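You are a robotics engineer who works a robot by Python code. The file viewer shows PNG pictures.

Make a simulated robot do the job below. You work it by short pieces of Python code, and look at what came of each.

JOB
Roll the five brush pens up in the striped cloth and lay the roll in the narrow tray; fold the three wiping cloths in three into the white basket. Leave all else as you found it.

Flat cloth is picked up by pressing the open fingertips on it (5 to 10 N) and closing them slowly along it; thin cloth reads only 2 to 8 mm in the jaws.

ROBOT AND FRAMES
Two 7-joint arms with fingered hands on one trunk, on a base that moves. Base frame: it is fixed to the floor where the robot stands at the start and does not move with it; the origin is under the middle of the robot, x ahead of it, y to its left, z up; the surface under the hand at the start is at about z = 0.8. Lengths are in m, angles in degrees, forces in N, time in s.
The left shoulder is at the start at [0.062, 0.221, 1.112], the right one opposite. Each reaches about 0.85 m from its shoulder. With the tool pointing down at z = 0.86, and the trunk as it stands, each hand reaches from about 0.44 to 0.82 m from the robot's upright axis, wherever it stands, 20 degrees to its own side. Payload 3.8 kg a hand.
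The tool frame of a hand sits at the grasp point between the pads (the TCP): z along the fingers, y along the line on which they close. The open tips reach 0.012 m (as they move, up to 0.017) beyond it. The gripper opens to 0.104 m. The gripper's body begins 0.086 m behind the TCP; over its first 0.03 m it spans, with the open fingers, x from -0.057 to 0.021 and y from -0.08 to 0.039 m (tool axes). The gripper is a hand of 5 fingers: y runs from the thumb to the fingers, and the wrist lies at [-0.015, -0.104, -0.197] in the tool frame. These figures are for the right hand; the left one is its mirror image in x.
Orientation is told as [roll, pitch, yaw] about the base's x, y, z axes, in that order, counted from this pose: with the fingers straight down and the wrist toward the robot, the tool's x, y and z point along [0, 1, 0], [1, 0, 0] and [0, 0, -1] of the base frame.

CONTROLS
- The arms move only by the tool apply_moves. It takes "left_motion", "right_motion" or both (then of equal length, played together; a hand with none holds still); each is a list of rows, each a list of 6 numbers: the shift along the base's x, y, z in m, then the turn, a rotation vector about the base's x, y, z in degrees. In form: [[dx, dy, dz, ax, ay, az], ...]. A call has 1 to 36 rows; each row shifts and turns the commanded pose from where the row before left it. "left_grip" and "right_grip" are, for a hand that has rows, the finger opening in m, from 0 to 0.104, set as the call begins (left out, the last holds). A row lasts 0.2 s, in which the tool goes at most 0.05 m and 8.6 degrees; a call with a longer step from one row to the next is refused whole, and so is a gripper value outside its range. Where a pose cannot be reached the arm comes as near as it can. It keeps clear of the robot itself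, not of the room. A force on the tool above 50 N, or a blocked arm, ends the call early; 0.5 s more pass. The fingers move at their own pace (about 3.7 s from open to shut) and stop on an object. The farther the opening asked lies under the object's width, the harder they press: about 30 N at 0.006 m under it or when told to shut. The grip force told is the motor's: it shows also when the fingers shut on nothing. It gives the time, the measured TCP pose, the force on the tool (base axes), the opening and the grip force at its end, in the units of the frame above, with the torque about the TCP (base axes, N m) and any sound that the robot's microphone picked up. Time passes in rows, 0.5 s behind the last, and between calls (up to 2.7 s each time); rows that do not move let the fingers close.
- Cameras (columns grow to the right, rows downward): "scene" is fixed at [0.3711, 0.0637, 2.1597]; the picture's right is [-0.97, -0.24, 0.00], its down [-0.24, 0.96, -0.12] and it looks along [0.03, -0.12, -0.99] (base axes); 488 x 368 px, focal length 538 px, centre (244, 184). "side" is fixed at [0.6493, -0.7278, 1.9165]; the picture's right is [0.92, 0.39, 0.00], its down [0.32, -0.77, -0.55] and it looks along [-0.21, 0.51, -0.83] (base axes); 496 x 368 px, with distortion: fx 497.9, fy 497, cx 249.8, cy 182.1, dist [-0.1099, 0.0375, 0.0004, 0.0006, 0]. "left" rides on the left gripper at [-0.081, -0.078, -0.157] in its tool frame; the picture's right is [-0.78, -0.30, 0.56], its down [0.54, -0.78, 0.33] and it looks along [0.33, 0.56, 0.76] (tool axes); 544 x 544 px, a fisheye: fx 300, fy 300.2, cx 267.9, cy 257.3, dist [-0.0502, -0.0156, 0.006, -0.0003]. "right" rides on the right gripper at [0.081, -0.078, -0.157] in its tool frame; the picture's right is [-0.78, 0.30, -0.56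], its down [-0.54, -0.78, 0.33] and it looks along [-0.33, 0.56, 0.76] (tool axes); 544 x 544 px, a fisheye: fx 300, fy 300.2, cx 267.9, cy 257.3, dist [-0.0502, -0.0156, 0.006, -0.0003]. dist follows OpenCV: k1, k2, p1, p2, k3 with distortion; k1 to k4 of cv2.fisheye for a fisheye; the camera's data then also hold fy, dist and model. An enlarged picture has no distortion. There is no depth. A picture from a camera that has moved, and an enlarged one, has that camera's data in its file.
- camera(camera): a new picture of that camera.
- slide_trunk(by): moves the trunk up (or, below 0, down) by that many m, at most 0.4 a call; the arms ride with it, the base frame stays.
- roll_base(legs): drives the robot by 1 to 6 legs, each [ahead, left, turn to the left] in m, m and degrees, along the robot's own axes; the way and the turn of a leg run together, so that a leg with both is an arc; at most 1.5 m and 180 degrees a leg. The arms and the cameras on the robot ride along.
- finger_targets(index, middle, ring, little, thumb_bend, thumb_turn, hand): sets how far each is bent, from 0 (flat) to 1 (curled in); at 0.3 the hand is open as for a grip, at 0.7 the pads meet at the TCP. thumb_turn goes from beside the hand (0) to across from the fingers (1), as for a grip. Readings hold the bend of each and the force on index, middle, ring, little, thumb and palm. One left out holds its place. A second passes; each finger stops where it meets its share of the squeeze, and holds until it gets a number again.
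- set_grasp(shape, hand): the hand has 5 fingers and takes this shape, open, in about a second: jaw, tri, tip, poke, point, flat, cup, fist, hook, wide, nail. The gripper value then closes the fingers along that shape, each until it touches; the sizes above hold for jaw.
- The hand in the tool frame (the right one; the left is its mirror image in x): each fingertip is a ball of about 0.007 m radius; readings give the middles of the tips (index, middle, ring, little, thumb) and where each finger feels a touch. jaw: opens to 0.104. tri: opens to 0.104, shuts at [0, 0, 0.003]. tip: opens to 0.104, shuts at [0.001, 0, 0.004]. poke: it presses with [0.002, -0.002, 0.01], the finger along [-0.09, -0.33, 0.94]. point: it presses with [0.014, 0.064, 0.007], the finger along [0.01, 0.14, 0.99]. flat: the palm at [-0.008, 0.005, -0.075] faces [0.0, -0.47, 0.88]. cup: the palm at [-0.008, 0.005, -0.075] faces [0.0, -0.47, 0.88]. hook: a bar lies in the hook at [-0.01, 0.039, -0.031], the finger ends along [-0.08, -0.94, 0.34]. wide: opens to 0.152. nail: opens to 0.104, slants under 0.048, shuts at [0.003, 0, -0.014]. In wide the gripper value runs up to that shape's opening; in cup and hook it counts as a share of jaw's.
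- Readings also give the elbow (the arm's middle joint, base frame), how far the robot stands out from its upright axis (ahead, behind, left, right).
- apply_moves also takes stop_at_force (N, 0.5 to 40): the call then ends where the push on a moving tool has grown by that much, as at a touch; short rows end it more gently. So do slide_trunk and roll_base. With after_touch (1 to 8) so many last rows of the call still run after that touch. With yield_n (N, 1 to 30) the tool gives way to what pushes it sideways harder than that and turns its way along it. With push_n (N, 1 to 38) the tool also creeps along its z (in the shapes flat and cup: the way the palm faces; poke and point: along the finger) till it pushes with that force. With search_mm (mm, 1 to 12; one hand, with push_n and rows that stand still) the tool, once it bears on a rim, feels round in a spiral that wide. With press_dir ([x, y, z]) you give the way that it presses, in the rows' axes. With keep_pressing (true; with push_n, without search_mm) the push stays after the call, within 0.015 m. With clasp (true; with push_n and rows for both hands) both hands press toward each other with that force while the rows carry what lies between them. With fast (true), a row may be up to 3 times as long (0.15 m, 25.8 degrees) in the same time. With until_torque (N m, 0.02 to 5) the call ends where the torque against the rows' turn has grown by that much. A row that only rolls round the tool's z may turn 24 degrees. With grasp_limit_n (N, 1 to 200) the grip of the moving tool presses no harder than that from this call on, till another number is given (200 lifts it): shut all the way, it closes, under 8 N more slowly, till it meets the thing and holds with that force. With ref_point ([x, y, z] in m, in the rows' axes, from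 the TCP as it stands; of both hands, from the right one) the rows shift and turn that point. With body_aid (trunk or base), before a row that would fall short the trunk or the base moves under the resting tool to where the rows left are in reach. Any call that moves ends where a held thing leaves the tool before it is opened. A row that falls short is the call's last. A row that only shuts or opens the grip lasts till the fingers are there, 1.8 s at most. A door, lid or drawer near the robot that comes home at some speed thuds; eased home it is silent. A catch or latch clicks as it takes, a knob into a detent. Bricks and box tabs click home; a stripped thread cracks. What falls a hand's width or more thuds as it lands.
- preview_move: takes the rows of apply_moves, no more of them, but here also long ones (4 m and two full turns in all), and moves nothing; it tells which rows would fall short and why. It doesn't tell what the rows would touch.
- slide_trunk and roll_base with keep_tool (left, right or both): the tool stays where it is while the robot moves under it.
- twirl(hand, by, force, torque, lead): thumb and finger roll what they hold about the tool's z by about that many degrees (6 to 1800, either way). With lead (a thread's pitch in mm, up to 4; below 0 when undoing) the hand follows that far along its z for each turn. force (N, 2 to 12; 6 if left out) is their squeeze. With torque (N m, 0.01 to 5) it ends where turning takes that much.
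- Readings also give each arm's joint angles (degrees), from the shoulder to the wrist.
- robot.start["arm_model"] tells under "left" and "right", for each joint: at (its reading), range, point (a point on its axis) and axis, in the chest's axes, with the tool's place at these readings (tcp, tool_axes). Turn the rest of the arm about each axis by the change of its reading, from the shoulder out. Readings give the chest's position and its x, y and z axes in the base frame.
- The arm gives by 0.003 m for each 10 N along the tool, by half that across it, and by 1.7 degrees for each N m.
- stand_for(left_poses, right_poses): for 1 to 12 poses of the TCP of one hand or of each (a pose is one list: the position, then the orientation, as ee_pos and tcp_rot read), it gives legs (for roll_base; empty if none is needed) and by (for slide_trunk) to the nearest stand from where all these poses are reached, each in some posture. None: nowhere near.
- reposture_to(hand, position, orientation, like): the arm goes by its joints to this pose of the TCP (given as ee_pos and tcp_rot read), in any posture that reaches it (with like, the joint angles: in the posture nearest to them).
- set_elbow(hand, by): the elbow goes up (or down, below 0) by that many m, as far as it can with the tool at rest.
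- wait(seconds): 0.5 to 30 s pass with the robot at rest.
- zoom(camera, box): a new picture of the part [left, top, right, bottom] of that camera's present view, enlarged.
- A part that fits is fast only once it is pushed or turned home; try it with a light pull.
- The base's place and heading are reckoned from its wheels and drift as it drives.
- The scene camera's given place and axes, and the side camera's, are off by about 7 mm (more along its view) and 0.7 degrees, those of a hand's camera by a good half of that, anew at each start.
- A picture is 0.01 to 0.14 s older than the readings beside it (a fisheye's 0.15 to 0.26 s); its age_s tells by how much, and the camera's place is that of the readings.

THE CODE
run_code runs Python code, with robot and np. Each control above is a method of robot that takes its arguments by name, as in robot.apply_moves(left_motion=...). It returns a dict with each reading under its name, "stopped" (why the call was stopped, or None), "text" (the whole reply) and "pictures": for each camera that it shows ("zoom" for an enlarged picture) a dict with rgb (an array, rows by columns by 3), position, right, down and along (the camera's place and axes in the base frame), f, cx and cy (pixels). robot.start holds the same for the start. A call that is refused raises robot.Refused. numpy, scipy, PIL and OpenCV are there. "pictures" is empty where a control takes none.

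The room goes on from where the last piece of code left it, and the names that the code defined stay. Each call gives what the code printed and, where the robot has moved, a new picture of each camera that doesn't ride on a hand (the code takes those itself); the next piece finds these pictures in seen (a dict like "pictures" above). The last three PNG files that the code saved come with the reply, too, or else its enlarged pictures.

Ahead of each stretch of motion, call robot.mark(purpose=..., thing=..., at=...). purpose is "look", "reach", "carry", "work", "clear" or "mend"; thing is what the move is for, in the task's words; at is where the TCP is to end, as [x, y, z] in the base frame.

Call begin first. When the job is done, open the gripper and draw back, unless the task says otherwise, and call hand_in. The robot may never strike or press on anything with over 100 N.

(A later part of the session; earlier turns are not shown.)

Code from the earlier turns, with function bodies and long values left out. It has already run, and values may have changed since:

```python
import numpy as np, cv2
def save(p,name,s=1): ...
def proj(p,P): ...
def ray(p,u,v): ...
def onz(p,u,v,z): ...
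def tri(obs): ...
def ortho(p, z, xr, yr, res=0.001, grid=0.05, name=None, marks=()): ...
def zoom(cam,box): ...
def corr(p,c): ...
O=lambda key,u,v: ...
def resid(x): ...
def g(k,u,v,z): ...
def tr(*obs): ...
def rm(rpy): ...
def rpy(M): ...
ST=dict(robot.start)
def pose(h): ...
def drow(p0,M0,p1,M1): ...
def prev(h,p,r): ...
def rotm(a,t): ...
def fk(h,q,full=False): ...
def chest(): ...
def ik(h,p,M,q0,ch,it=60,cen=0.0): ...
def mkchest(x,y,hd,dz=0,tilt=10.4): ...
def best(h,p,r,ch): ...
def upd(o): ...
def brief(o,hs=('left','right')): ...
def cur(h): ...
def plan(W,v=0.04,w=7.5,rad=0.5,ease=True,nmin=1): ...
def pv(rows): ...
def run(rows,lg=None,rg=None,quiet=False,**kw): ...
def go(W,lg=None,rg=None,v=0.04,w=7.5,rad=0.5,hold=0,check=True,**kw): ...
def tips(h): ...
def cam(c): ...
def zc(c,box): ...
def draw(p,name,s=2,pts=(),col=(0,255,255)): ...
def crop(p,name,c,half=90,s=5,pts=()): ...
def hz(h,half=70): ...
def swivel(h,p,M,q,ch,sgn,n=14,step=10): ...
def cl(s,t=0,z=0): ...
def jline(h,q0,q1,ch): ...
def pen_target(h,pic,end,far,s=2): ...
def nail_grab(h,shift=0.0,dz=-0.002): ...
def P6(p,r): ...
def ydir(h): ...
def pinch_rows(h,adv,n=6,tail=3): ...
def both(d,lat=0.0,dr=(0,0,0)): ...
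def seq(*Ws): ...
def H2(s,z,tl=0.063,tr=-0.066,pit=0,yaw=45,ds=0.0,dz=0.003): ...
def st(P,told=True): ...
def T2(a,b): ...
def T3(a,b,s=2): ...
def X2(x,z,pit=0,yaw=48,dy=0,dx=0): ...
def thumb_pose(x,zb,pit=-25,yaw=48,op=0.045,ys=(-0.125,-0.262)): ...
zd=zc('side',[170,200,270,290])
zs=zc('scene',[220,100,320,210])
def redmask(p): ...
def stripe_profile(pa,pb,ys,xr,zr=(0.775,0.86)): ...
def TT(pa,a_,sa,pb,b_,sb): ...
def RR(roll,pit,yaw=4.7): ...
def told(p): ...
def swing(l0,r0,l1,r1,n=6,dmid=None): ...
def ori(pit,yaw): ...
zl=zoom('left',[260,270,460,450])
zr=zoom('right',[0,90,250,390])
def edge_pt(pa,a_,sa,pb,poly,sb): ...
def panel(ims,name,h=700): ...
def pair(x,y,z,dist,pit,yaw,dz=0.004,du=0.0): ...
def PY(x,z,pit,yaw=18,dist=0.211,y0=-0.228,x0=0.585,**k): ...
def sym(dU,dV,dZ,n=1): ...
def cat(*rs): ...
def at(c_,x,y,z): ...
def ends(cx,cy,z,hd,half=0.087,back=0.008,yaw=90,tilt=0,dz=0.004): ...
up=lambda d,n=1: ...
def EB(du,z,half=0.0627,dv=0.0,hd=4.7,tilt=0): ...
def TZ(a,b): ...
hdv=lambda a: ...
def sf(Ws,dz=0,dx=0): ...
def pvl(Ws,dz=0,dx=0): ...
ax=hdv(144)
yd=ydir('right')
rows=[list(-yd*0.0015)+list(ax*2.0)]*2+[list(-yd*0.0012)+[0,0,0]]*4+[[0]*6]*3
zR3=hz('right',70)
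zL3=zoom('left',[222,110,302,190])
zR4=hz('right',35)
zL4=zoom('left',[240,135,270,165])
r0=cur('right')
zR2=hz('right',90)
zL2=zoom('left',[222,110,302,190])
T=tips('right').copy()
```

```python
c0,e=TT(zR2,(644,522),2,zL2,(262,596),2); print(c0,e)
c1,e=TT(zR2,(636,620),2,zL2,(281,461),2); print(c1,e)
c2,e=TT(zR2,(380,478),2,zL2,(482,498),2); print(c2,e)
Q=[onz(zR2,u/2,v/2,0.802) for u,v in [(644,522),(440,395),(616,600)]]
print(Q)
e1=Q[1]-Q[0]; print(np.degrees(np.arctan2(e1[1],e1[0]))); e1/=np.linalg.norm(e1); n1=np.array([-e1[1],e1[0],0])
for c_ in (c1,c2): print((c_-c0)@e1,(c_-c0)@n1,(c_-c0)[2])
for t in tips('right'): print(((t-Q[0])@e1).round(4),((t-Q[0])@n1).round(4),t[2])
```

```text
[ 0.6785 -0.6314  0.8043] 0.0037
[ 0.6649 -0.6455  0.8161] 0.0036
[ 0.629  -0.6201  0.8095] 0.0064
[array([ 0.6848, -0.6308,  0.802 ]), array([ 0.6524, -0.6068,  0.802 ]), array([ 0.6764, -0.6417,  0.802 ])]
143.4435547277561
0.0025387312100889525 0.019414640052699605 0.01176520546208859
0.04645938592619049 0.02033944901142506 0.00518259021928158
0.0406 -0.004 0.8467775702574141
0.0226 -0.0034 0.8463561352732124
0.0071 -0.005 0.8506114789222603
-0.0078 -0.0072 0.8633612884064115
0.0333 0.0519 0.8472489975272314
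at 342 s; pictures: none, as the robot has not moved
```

```python
r0=cur('right'); tg=r0[:3]-0.007*e1+0.003*n1
robot.mark(purpose='reach',thing='purple wiping cloth',at=[tg[0],tg[1],0.807])
o=go({'right':[np.r_[tg[0],tg[1],0.835,0,0,54],np.r_[tg[0],tg[1],0.810,0,0,54]]},rg=0.022,v=0.016)
o=run({'right':[[0]*6]*2},push_n=6)
zR3=hz('right',55); zL3=zoom('left',[232,125,282,175])
panel([zR3['rgb'],zL3['rgb']],'a.png',900); print(tips('right'))
```

```text
preview 4 rows: every row is in reach
t 343.1 stopped: None
  right p [0.6477, -0.6354, 0.811] r [-0.1, -0.4, 54.0] F [-0.5, -0.1, 3.0] gap 0.023 gf 14.0 ff [0.0, 0.0, 0.0, 0.0, 0.1, 0.1] q [71.6, 48.5, -69.0, 31.1, 118.0, -66.6, -81.0]
  | right joints allow a turn about the tool's z of: [40.0, 0.0]
t 344.0 stopped: None
  right p [0.6484, -0.6346, 0.8099] r [-0.2, -0.6, 54.0] F [-0.2, 0.7, 7.6] gap 0.014 gf 0.9 ff [0.1, 0.1, 0.1, 0.1, 0.0, 0.1] q [71.7, 47.7, -68.7, 29.7, 118.1, -66.7, -81.7]
  | right joints allow a turn about the tool's z of: [40.0, 0.0]
[[ 0.6502 -0.6229  0.8066]
 [ 0.6651 -0.6304  0.807 ]
 [ 0.6747 -0.6442  0.8097]
 [ 0.6902 -0.6504  0.8218]
 [ 0.6412 -0.643   0.8083]]
at 344 s; pictures: scene, side, a.png
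```

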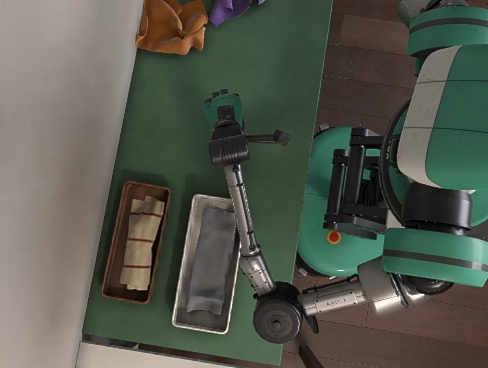

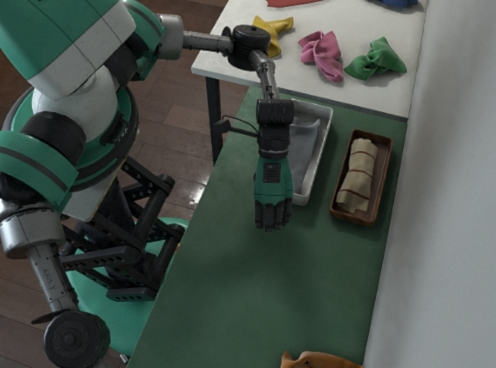

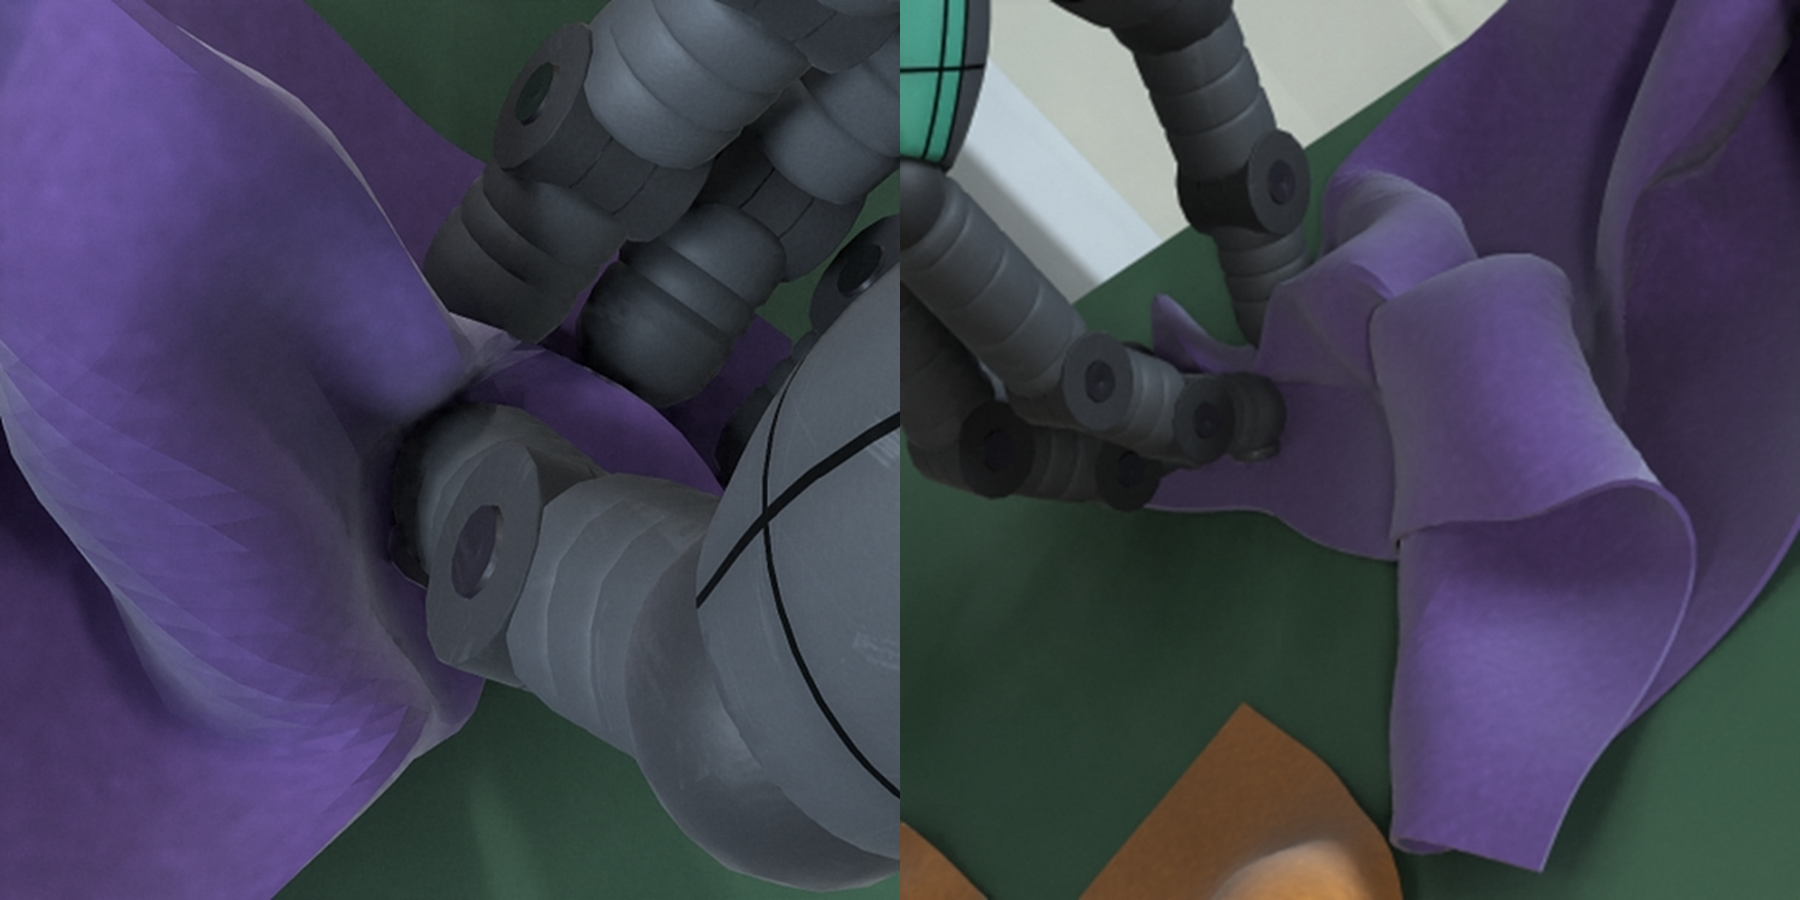

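```python
o=run({'right':[[0]*6]*5},rg=0.0,push_n=6,grasp_limit_n=15)
robot.mark(purpose='carry',thing='purple wiping cloth',at=[0.62,-0.62,0.87])
r0=cur('right')
o=go({'right':[np.r_[r0[0]-0.003,r0[1],0.835,0,0,54],np.r_[r0[0]-0.02,r0[1]+0.005,0.87,0,0,52]]},v=0.02)
zR3=hz('right',90); zL3=zoom('left',[215,80,335,200])
panel([zR3['rgb'],zL3['rgb']],'a.png',900); print(tips('right'))
```

```text
t 345.7 stopped: None
  right p [0.648, -0.6356, 0.8101] r [-0.2, -0.7, 53.9] F [0.2, 0.2, 7.5] gap 0.007 gf 14.8 ff [0.1, 0.0, 0.1, 0.0, 0.0, 0.1] q [71.5, 48.0, -68.6, 30.2, 118.1, -66.6, -81.5]
  | right joints allow a turn about the tool's z of: [40.0, 0.0]
preview 5 rows: every row is in reach
t 347.2 stopped: None
  right p [0.6272, -0.6301, 0.8669] r [0.2, 0.4, 52.1] F [0.1, 0.3, 0.0] gap 0.002 gf 15.5 ff [0.1, 0.0, 0.0, 0.0, 0.0, 0.1] q [72.0, 61.8, -68.5, 54.7, 114.3, -64.7, -65.6]
  | right joints allow a turn about the tool's z of: [180.0, -20.0]
[[ 0.6269 -0.6213  0.8635]
 [ 0.6398 -0.6318  0.8635]
 [ 0.6492 -0.6471  0.8665]
 [ 0.6637 -0.6538  0.8788]
 [ 0.6229 -0.6355  0.865 ]]
at 347 s; pictures: scene, side, a.png
```

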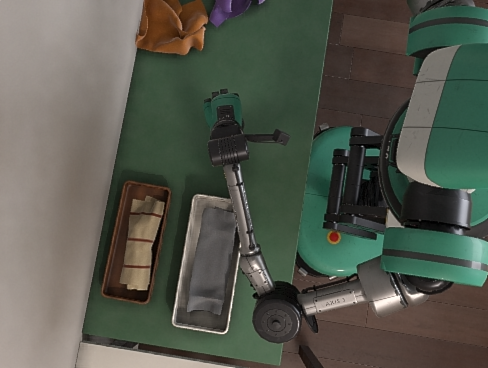

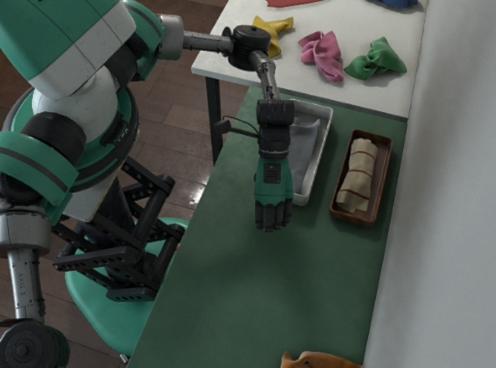

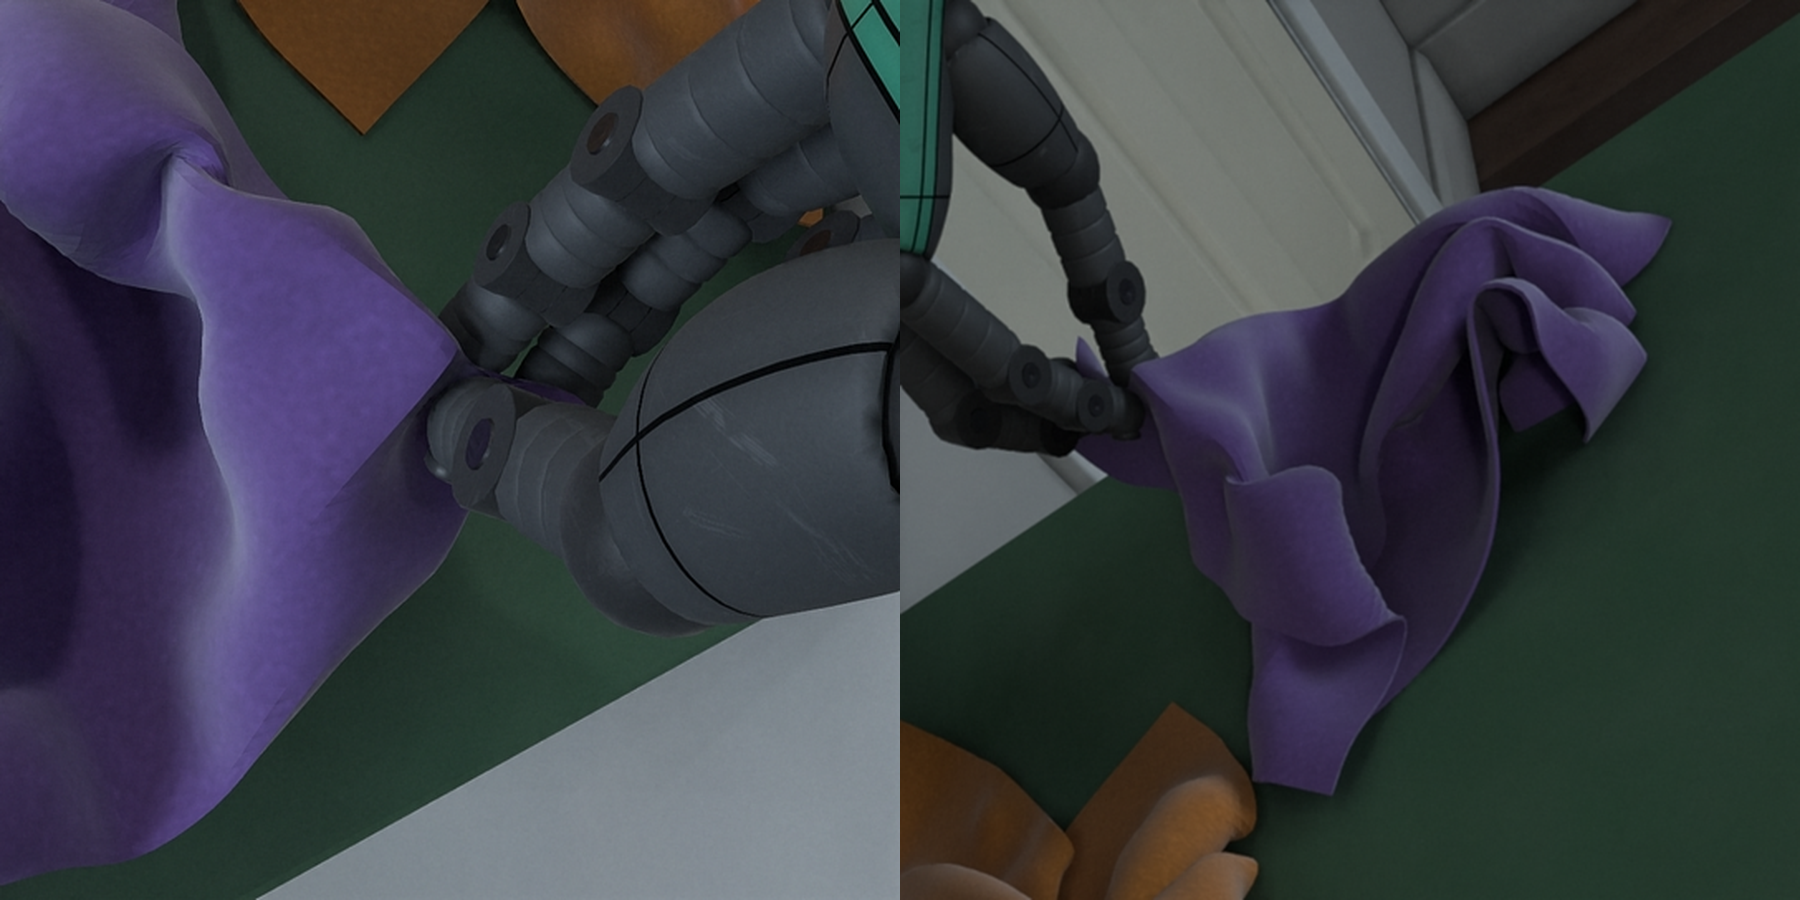

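```python
robot.mark(purpose='carry',thing='purple wiping cloth',at=[0.52,-0.35,1.15])
W={'right':[np.r_[0.55,-0.61,1.03,0,0,42],np.r_[0.52,-0.47,1.15,0,-5,25],np.r_[0.52,-0.35,1.16,0,-10,15]],
   'left':[np.r_[0.47,-0.19,0.99,-15,0,-45],np.r_[0.48,-0.16,0.97,-50,0,-15],np.r_[0.49,-0.17,0.96,-70,0,0]]}
o=go(W,v=0.032,hold=5)
L1=cam('left');R1=cam('right')
draw(L1,'a.png',2); draw(R1,'b.png',2)
```

```text
preview 22 rows: every row is in reach
t 351.8 stopped: None
  right p [0.5203, -0.3507, 1.1595] r [-0.2, -9.9, 15.1] F [0.1, 0.4, 0.1] gap 0.0012 gf 15.0 ff [0.0, 0.1, 0.1, 0.0, 0.0, 0.0] q [97.9, 60.6, -60.3, 121.9, 70.9, -85.3, 48.0]
  left p [0.4899, -0.1698, 0.96] r [-70.1, -0.1, 0.1] F [-0.1, -0.3, -0.7] gap 0.0519 gf 0.0 ff [0.1, 0.0, 0.0, 0.1, 0.0, 0.1] q [34.0, 53.3, -46.3, 117.3, 75.3, -20.7, 57.2]
  | left joints allow a turn about the tool's z of: [0.0, -150.0] / right joints allow a turn about the tool's z of: [150.0, -190.0]
at 352 s; pictures: scene, side, a.png, b.png
```

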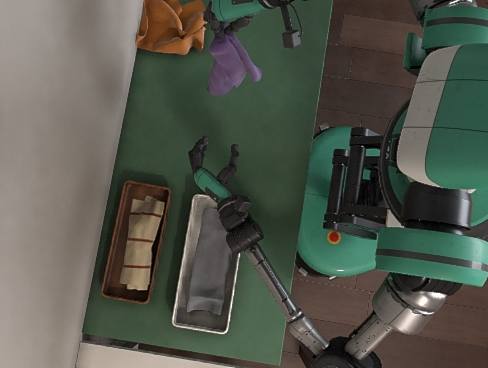

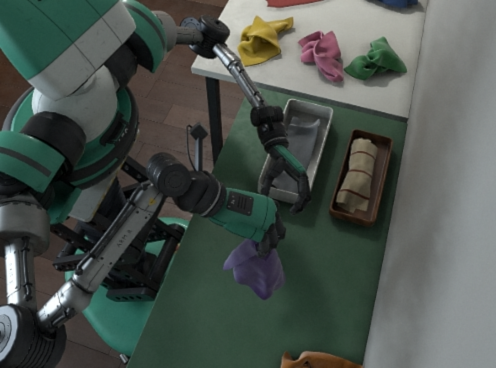

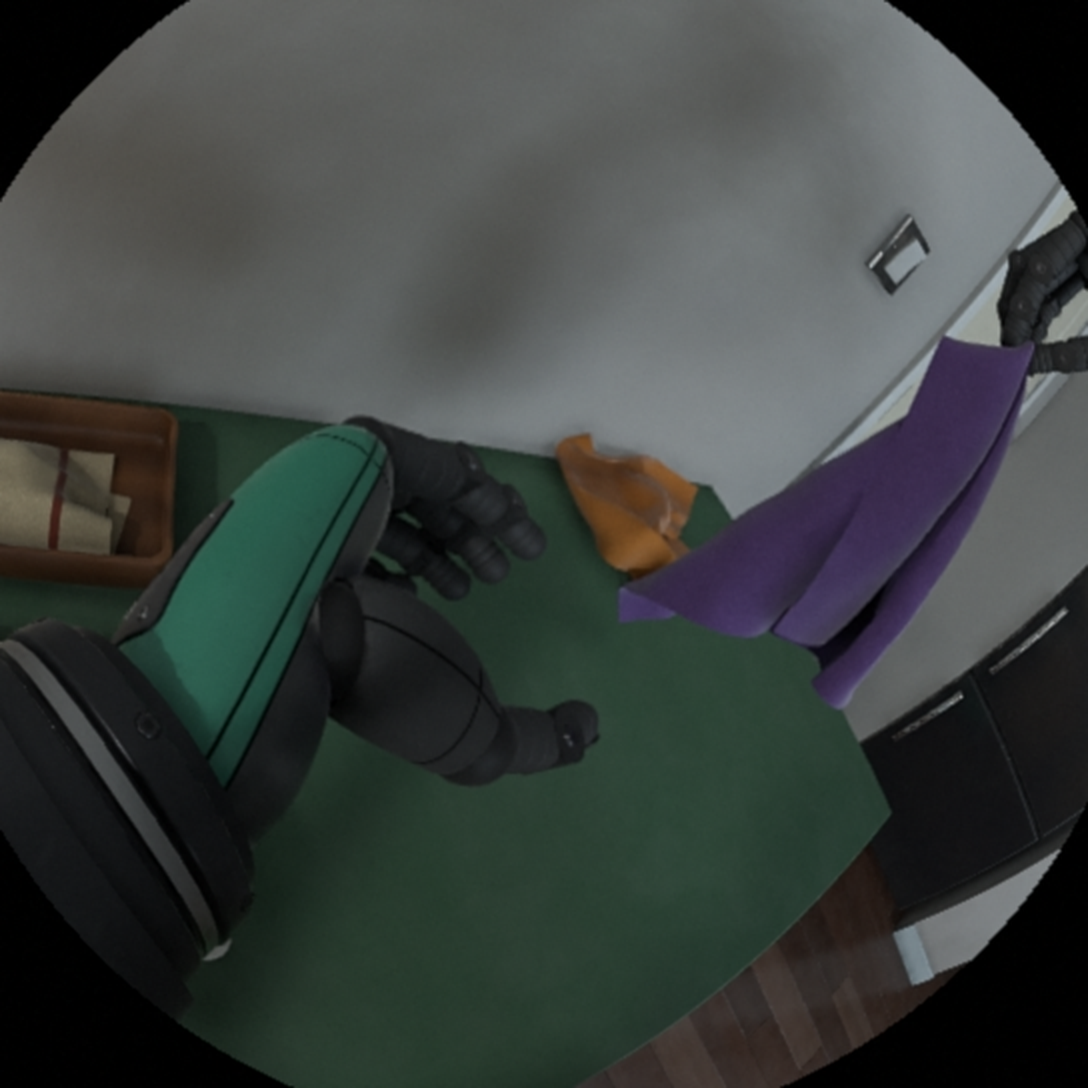

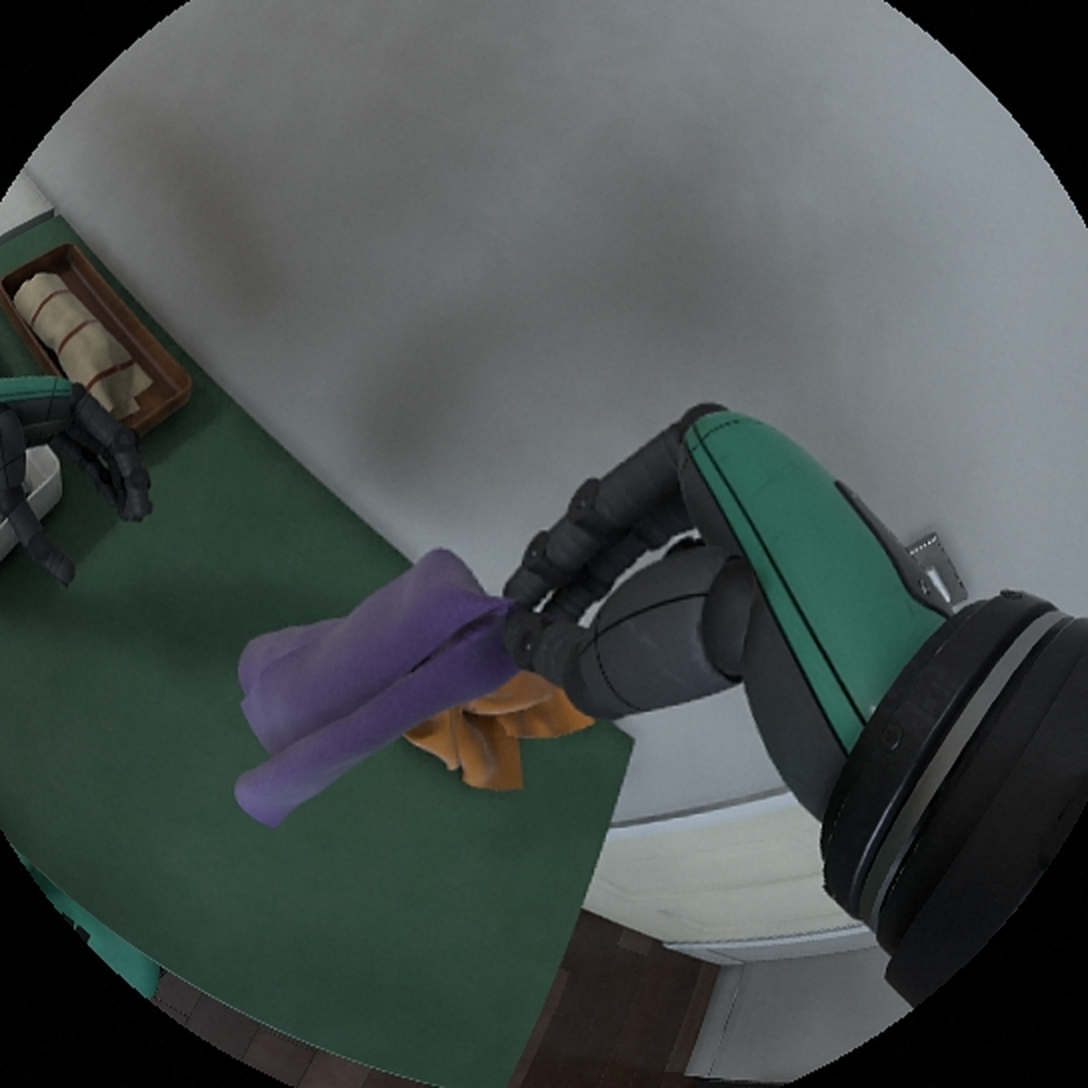

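```python
def views(bl,br,bs,bd):
    global zl,zr,zs,zd
    zl=zoom('left',bl); zr=zoom('right',br); zs=told(zc('scene',bs)); zd=told(zc('side',bd))
    panel([zl['rgb'],zr['rgb']],'a.png',952); panel([zs['rgb'],zd['rgb']],'b.png',736)
views([295,150,525,380],[105,260,275,430],[190,20,275,105],[212,225,297,310])
```

```text
at 355 s; pictures: a.png, b.png
```

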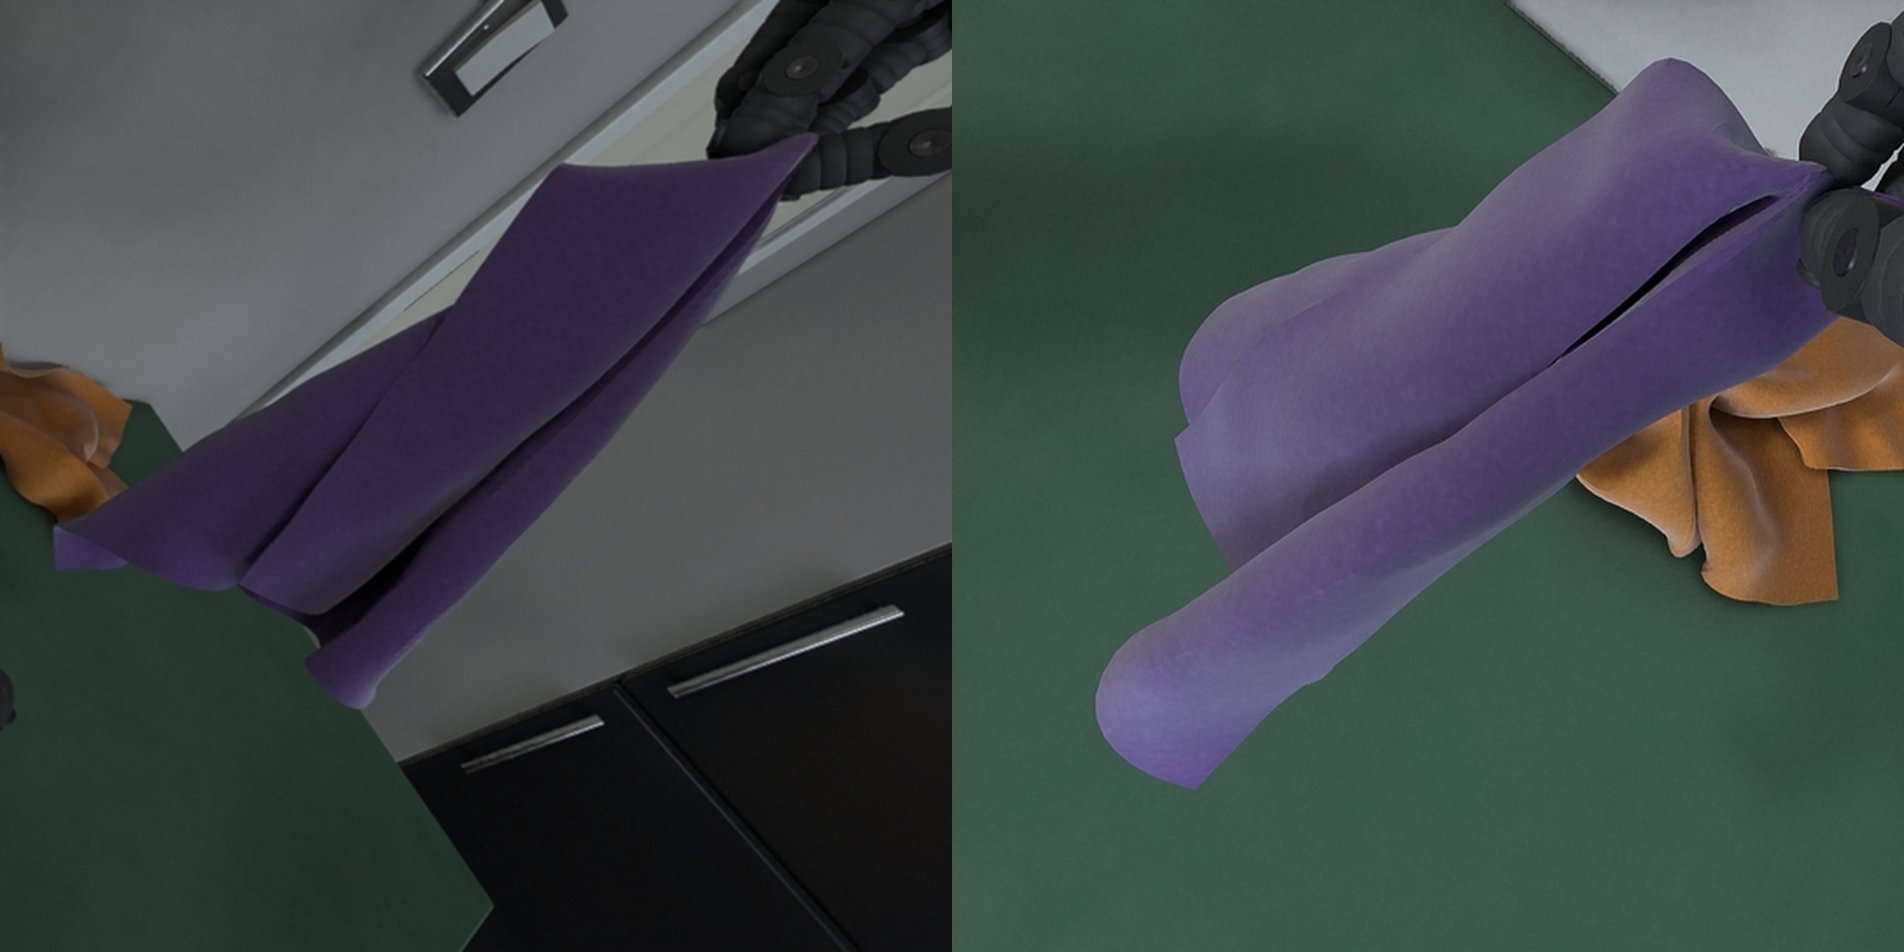

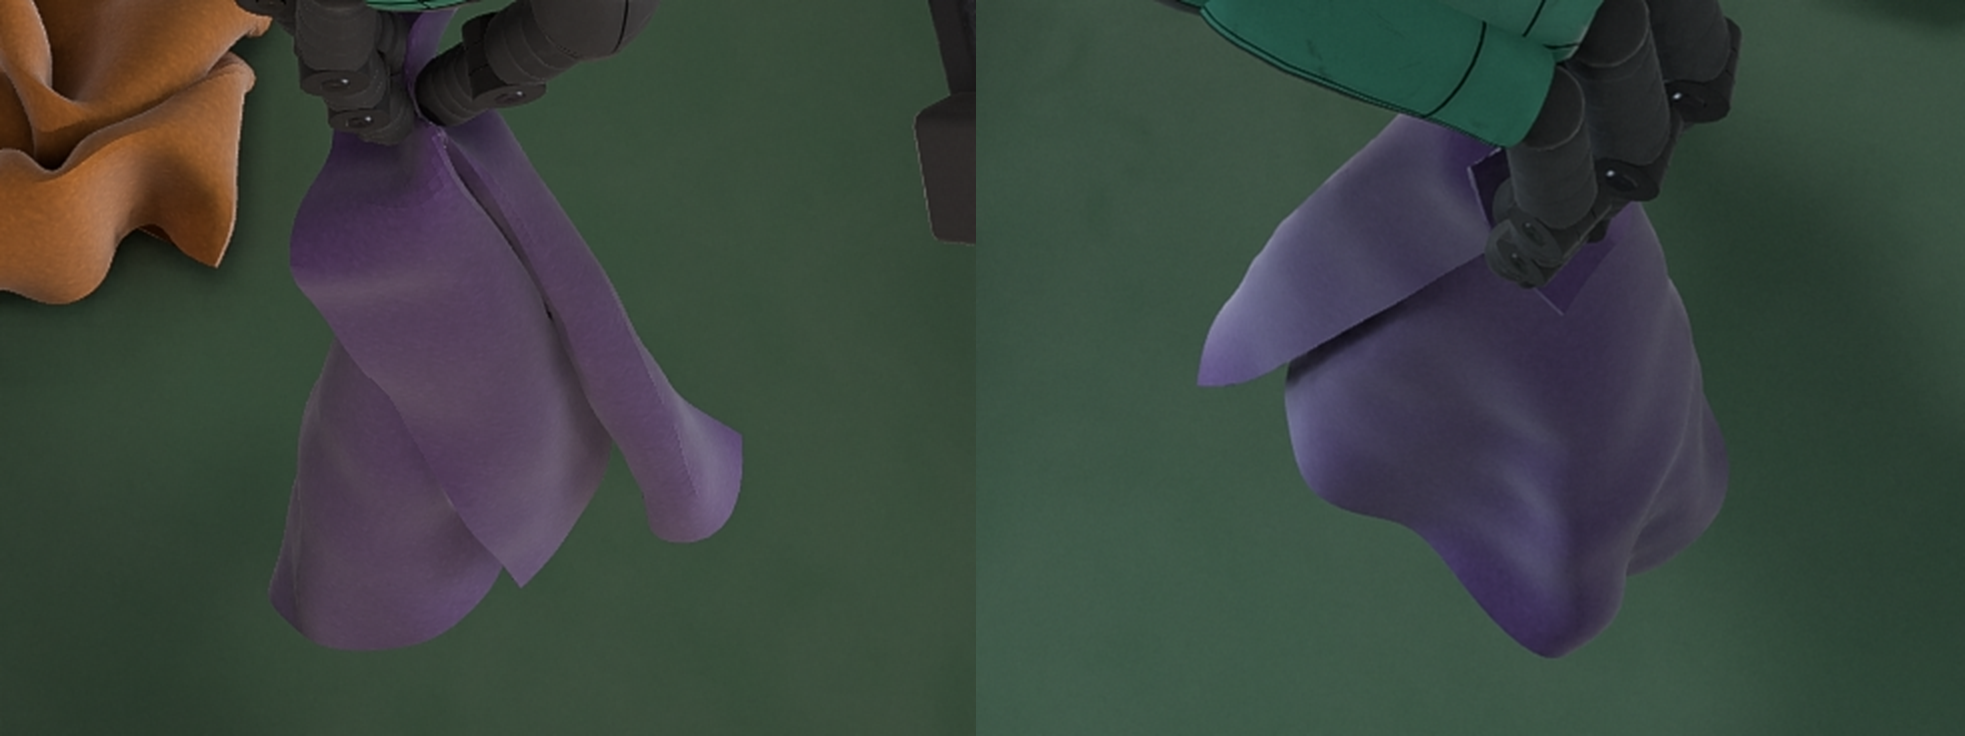

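```python
sl=sr=952/544; ss=736/368
def TM(**k):
    P={'l':(zl,sl),'r':(zr,sr),'s':(zs,ss),'d':(zd,ss)}
    X,e=tri([(P[n][0],v[0]/P[n][1],v[1]/P[n][1]) for n,v in k.items()]); return X.round(4),np.round(e,4)
print('A',TM(l=(240,585),r=(223,438)),TM(l=(240,585),s=(521,587)))
print('ABtop',TM(l=(560,165),r=(715,60)),TM(l=(560,165),s=(292,262)))
print('AB mid',edge_pt(zl,(400,378),sl,zs,[(340,345),(400,410),(450,500),(521,587)],ss))
print('AB low',edge_pt(zl,(300,510),sl,zs,[(340,345),(400,410),(450,500),(521,587)],ss))
print('F',edge_pt(zl,(320,613),sl,zs,[(521,587),(570,520),(610,445)],ss))
print('D',TM(r=(244,789),d=(222,385)),TM(r=(244,789),s=(741,433)))
print('Dcurl',edge_pt(zl,(305,662),sl,zs,[(650,515),(660,537),(690,543),(720,535),(738,500)],ss))
print('Dcurl2',edge_pt(zl,(355,708),sl,zs,[(650,515),(660,537),(690,543),(720,535),(738,500),(741,433)],ss))
print('BD',edge_pt(zr,(370,680),sr,zd,[(222,385),(262,383),(310,363),(400,315),(510,255)],ss))
print('body',TM(l=(58,523),s=(270,595)),edge_pt(zl,(215,590),sl,zs,[(300,635),(360,650),(430,640),(480,600),(503,568)],ss))
print('C',TM(l=(55,570),d=(575,657)))
```

```text
A (array([ 0.4868, -0.3029,  0.9679]), array([0.0043, 0.0043])) (array([ 0.4822, -0.2995,  0.9686]), array([0.0006, 0.0006]))
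ABtop (array([ 0.5428, -0.317 ,  1.1226]), array([0.0031, 0.0031])) (array([ 0.5391, -0.3154,  1.1205]), array([0.0001, 0.0001]))
AB mid (array([ 0.5119, -0.3071,  1.0514]), np.float64(0.0), array([408.6207, 425.5172]))
AB low (array([ 0.4916, -0.2981,  1.0028]), np.float64(0.0001), array([484.2759, 542.    ]))
F (array([ 0.4688, -0.3421,  0.9708]), np.float64(0.0004), array([610., 445.]))
D (array([ 0.4412, -0.3588,  0.968 ]), array([0.0033, 0.0033])) (array([ 0.4397, -0.3545,  0.9735]), array([0.0039, 0.0039]))
Dcurl (array([ 0.4534, -0.3269,  0.9618]), np.float64(0.0), array([653.7931, 523.3448]))
Dcurl2 (array([ 0.4338, -0.3336,  0.9657]), np.float64(0.0), array([731.7931, 512.069 ]))
BD (array([ 0.465 , -0.3579,  1.0029]), np.float64(0.0001), array([325.5172, 354.7241]))
body (array([ 0.554 , -0.3018,  0.9032]), array([0.0029, 0.0029])) (array([ 0.4888, -0.308 ,  0.9544]), np.float64(0.0014), array([503., 568.]))
C (array([ 0.5408, -0.3468,  0.8592]), array([0.0124, 0.0124]))
at 355 s; pictures: none, as the robot has not moved
```

```python
polyr=[(238,425),(229,395),(228,365),(240,325),(270,297),(320,272),(420,250),(505,228)]
polys=[(503,568),(480,600),(430,640),(360,650),(300,635),(270,595)]
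for p_ in [(236,582),(215,590),(180,583),(130,560),(90,537),(58,523)]:
    a1=edge_pt(zl,p_,sl,zr,polyr,sr); a2=edge_pt(zl,p_,sl,zs,polys,ss)
    print(p_,a1[0].round(4),round(a1[1],4),a1[2].round(),'|',a2[0].round(4),round(a2[1],4),a2[2].round())
print(zl['position'],zr['position'])
z2=zoom('left',[335,265,405,335]); z3=zoom('right',[130,310,180,360])
panel([z2['rgb'],z3['rgb']],'a.png',900)
```

```text
(236, 582) [ 0.4898 -0.3034  0.9672] 0.0055 [238. 425.] | [ 0.487  -0.3049  0.9651] 0.0022 [503. 568.]
(215, 590) [ 0.492  -0.3036  0.9581] 0.006 [238. 425.] | [ 0.4888 -0.308   0.9544] 0.0014 [503. 568.]
(180, 583) [ 0.4987 -0.3034  0.9458] 0.003 [238. 425.] | [ 0.4946 -0.3002  0.947 ] 0.0 [481. 599.]
(130, 560) [ 0.5114 -0.293   0.9359] 0.0 [228. 379.] | [ 0.5089 -0.2866  0.9399] 0.0001 [418. 642.]
(90, 537) [ 0.5263 -0.2845  0.929 ] 0.0001 [242. 323.] | [ 0.526  -0.2836  0.9296] 0.0 [356. 649.]
(58, 523) [ 0.5409 -0.2842  0.9172] 0.0001 [272. 296.] | [ 0.5433 -0.2881  0.9143] 0.0001 [302. 636.]
[ 0.4121 -0.0496  1.0895] [ 0.3984 -0.2988  1.2998]
at 357 s; pictures: a.png
```

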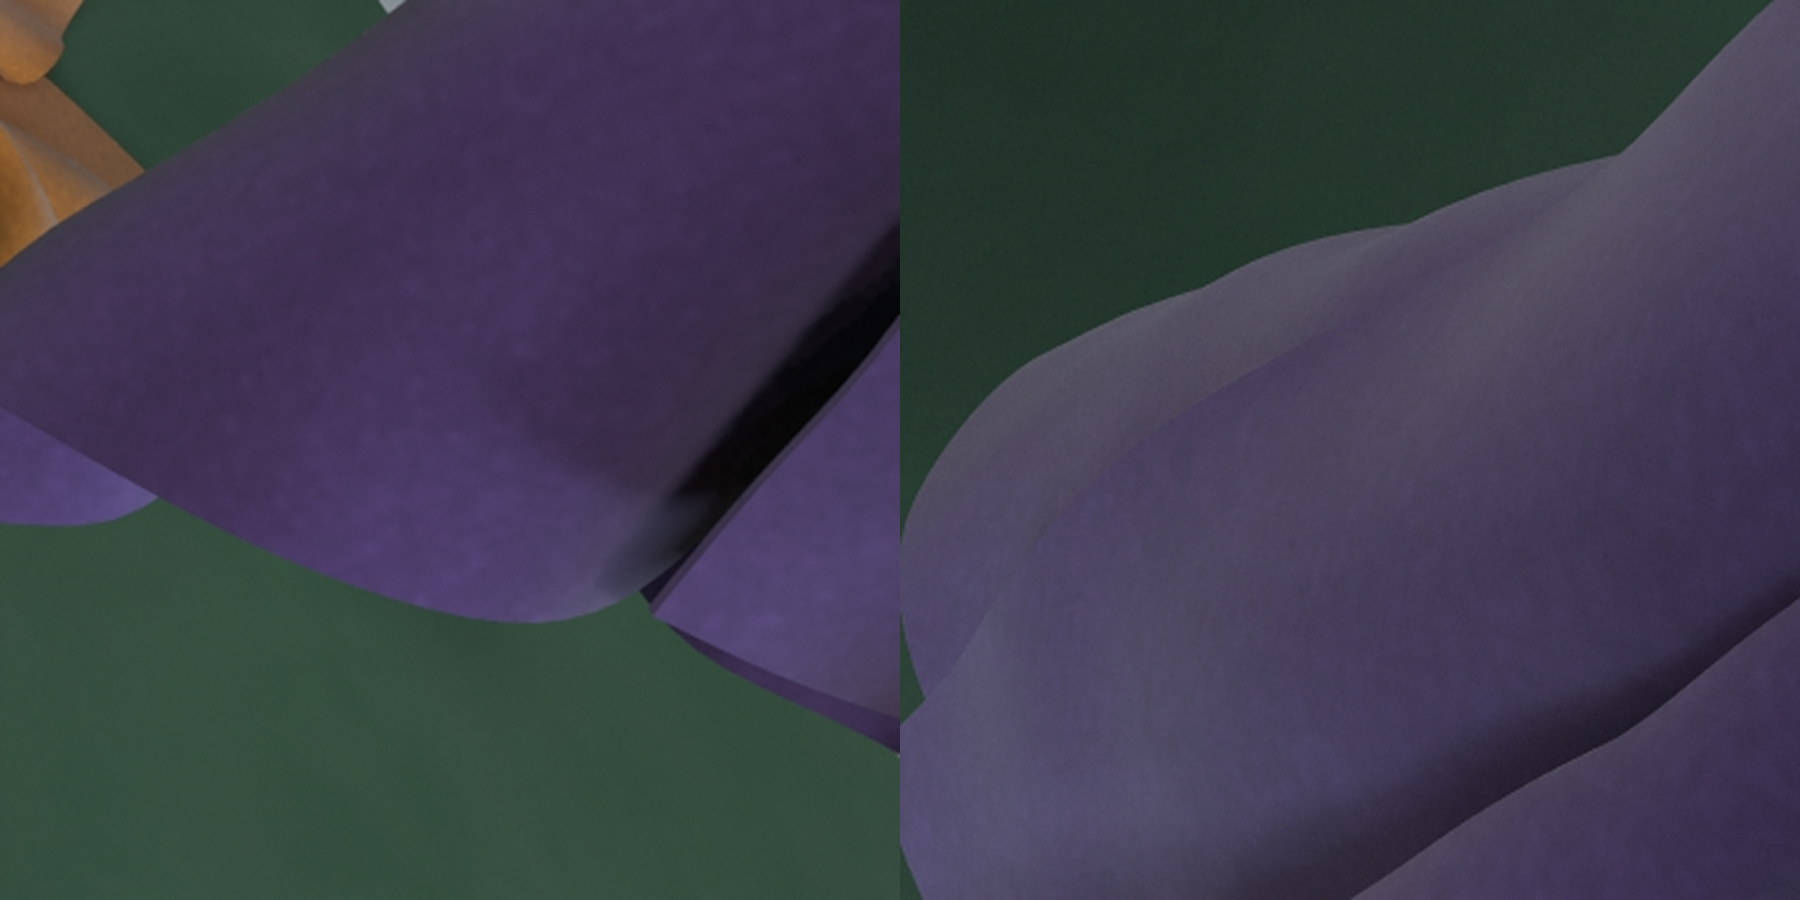

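```python
robot.mark(purpose='carry',thing='purple wiping cloth',at=[0.52,-0.34,1.19])
W={'right':[np.r_[0.52,-0.345,1.175,-38,-5,62],np.r_[0.52,-0.34,1.19,-75,0,110]]}
rows,_=plan(W,0.03,7.5)
print(robot.preview_move(right_motion=rows['right'])['text'])
```

```text
every row is in reach
right fingertips at the last pose, as now bent (base frame): [[0.52, -0.332, 1.184], [0.524, -0.331, 1.2], [0.526, -0.337, 1.216], [0.519, -0.337, 1.235], [0.524, -0.346, 1.19]]
at 357 s; pictures: scene, side
```

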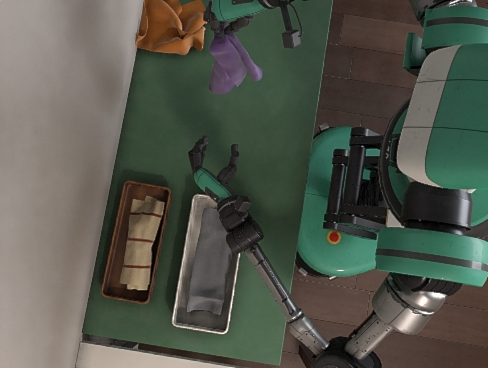

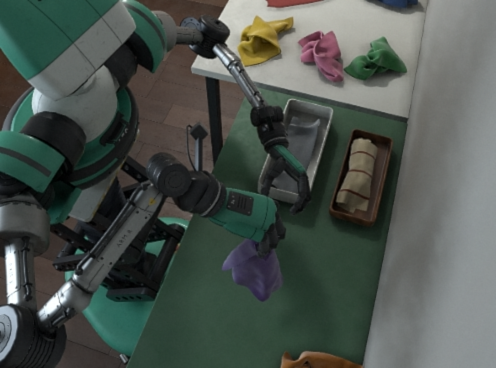

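```python
o=go(W,v=0.03,w=7.5,hold=4)
L1=cam('left');R1=cam('right')
panel([L1['rgb'],R1['rgb']],'c.png',900)
def box(h_pic,pts,m=12):
    uv=proj(h_pic,np.array(pts)); c=(uv.min(0)+uv.max(0))/2; s=(uv.max(0)-uv.min(0)).max()/2+m
    H,Wd=h_pic['rgb'].shape[:2]; s=min(s,H/2-1)
    c=np.clip(c,[s,s],[Wd-s,H-s]); return [int(c[0]-s),int(c[1]-s),int(c[0]-s)+int(2*s),int(c[1]-s)+int(2*s)]
def hang_views(p,depth=0.31,r=0.06):
    pts=[p+[0,0,0.02]]+[p+[a,b,-d] for a in (-r,r) for b in (-r,r) for d in (0.15,depth)]
    views(box(cam('left'),pts,2),box(cam('right'),pts,2),box(cam('scene'),pts,4),box(cam('side'),pts,4))
hang_views(cur('right')[:3])
```

```text
preview 21 rows: every row is in reach
t 361.9 stopped: None
  right p [0.52, -0.3402, 1.1902] r [-74.8, -0.1, 109.9] F [0.0, 0.2, 0.1] gap 0.0008 gf 14.9 ff [0.0, 0.1, 0.0, 0.0, 0.0, 0.0] q [82.1, 86.4, -58.1, 130.0, 119.2, -27.2, -99.1]
  | right joints allow a turn about the tool's z of: [20.0, -190.0]
at 364 s; pictures: scene, side, c.png, a.png, b.png
```

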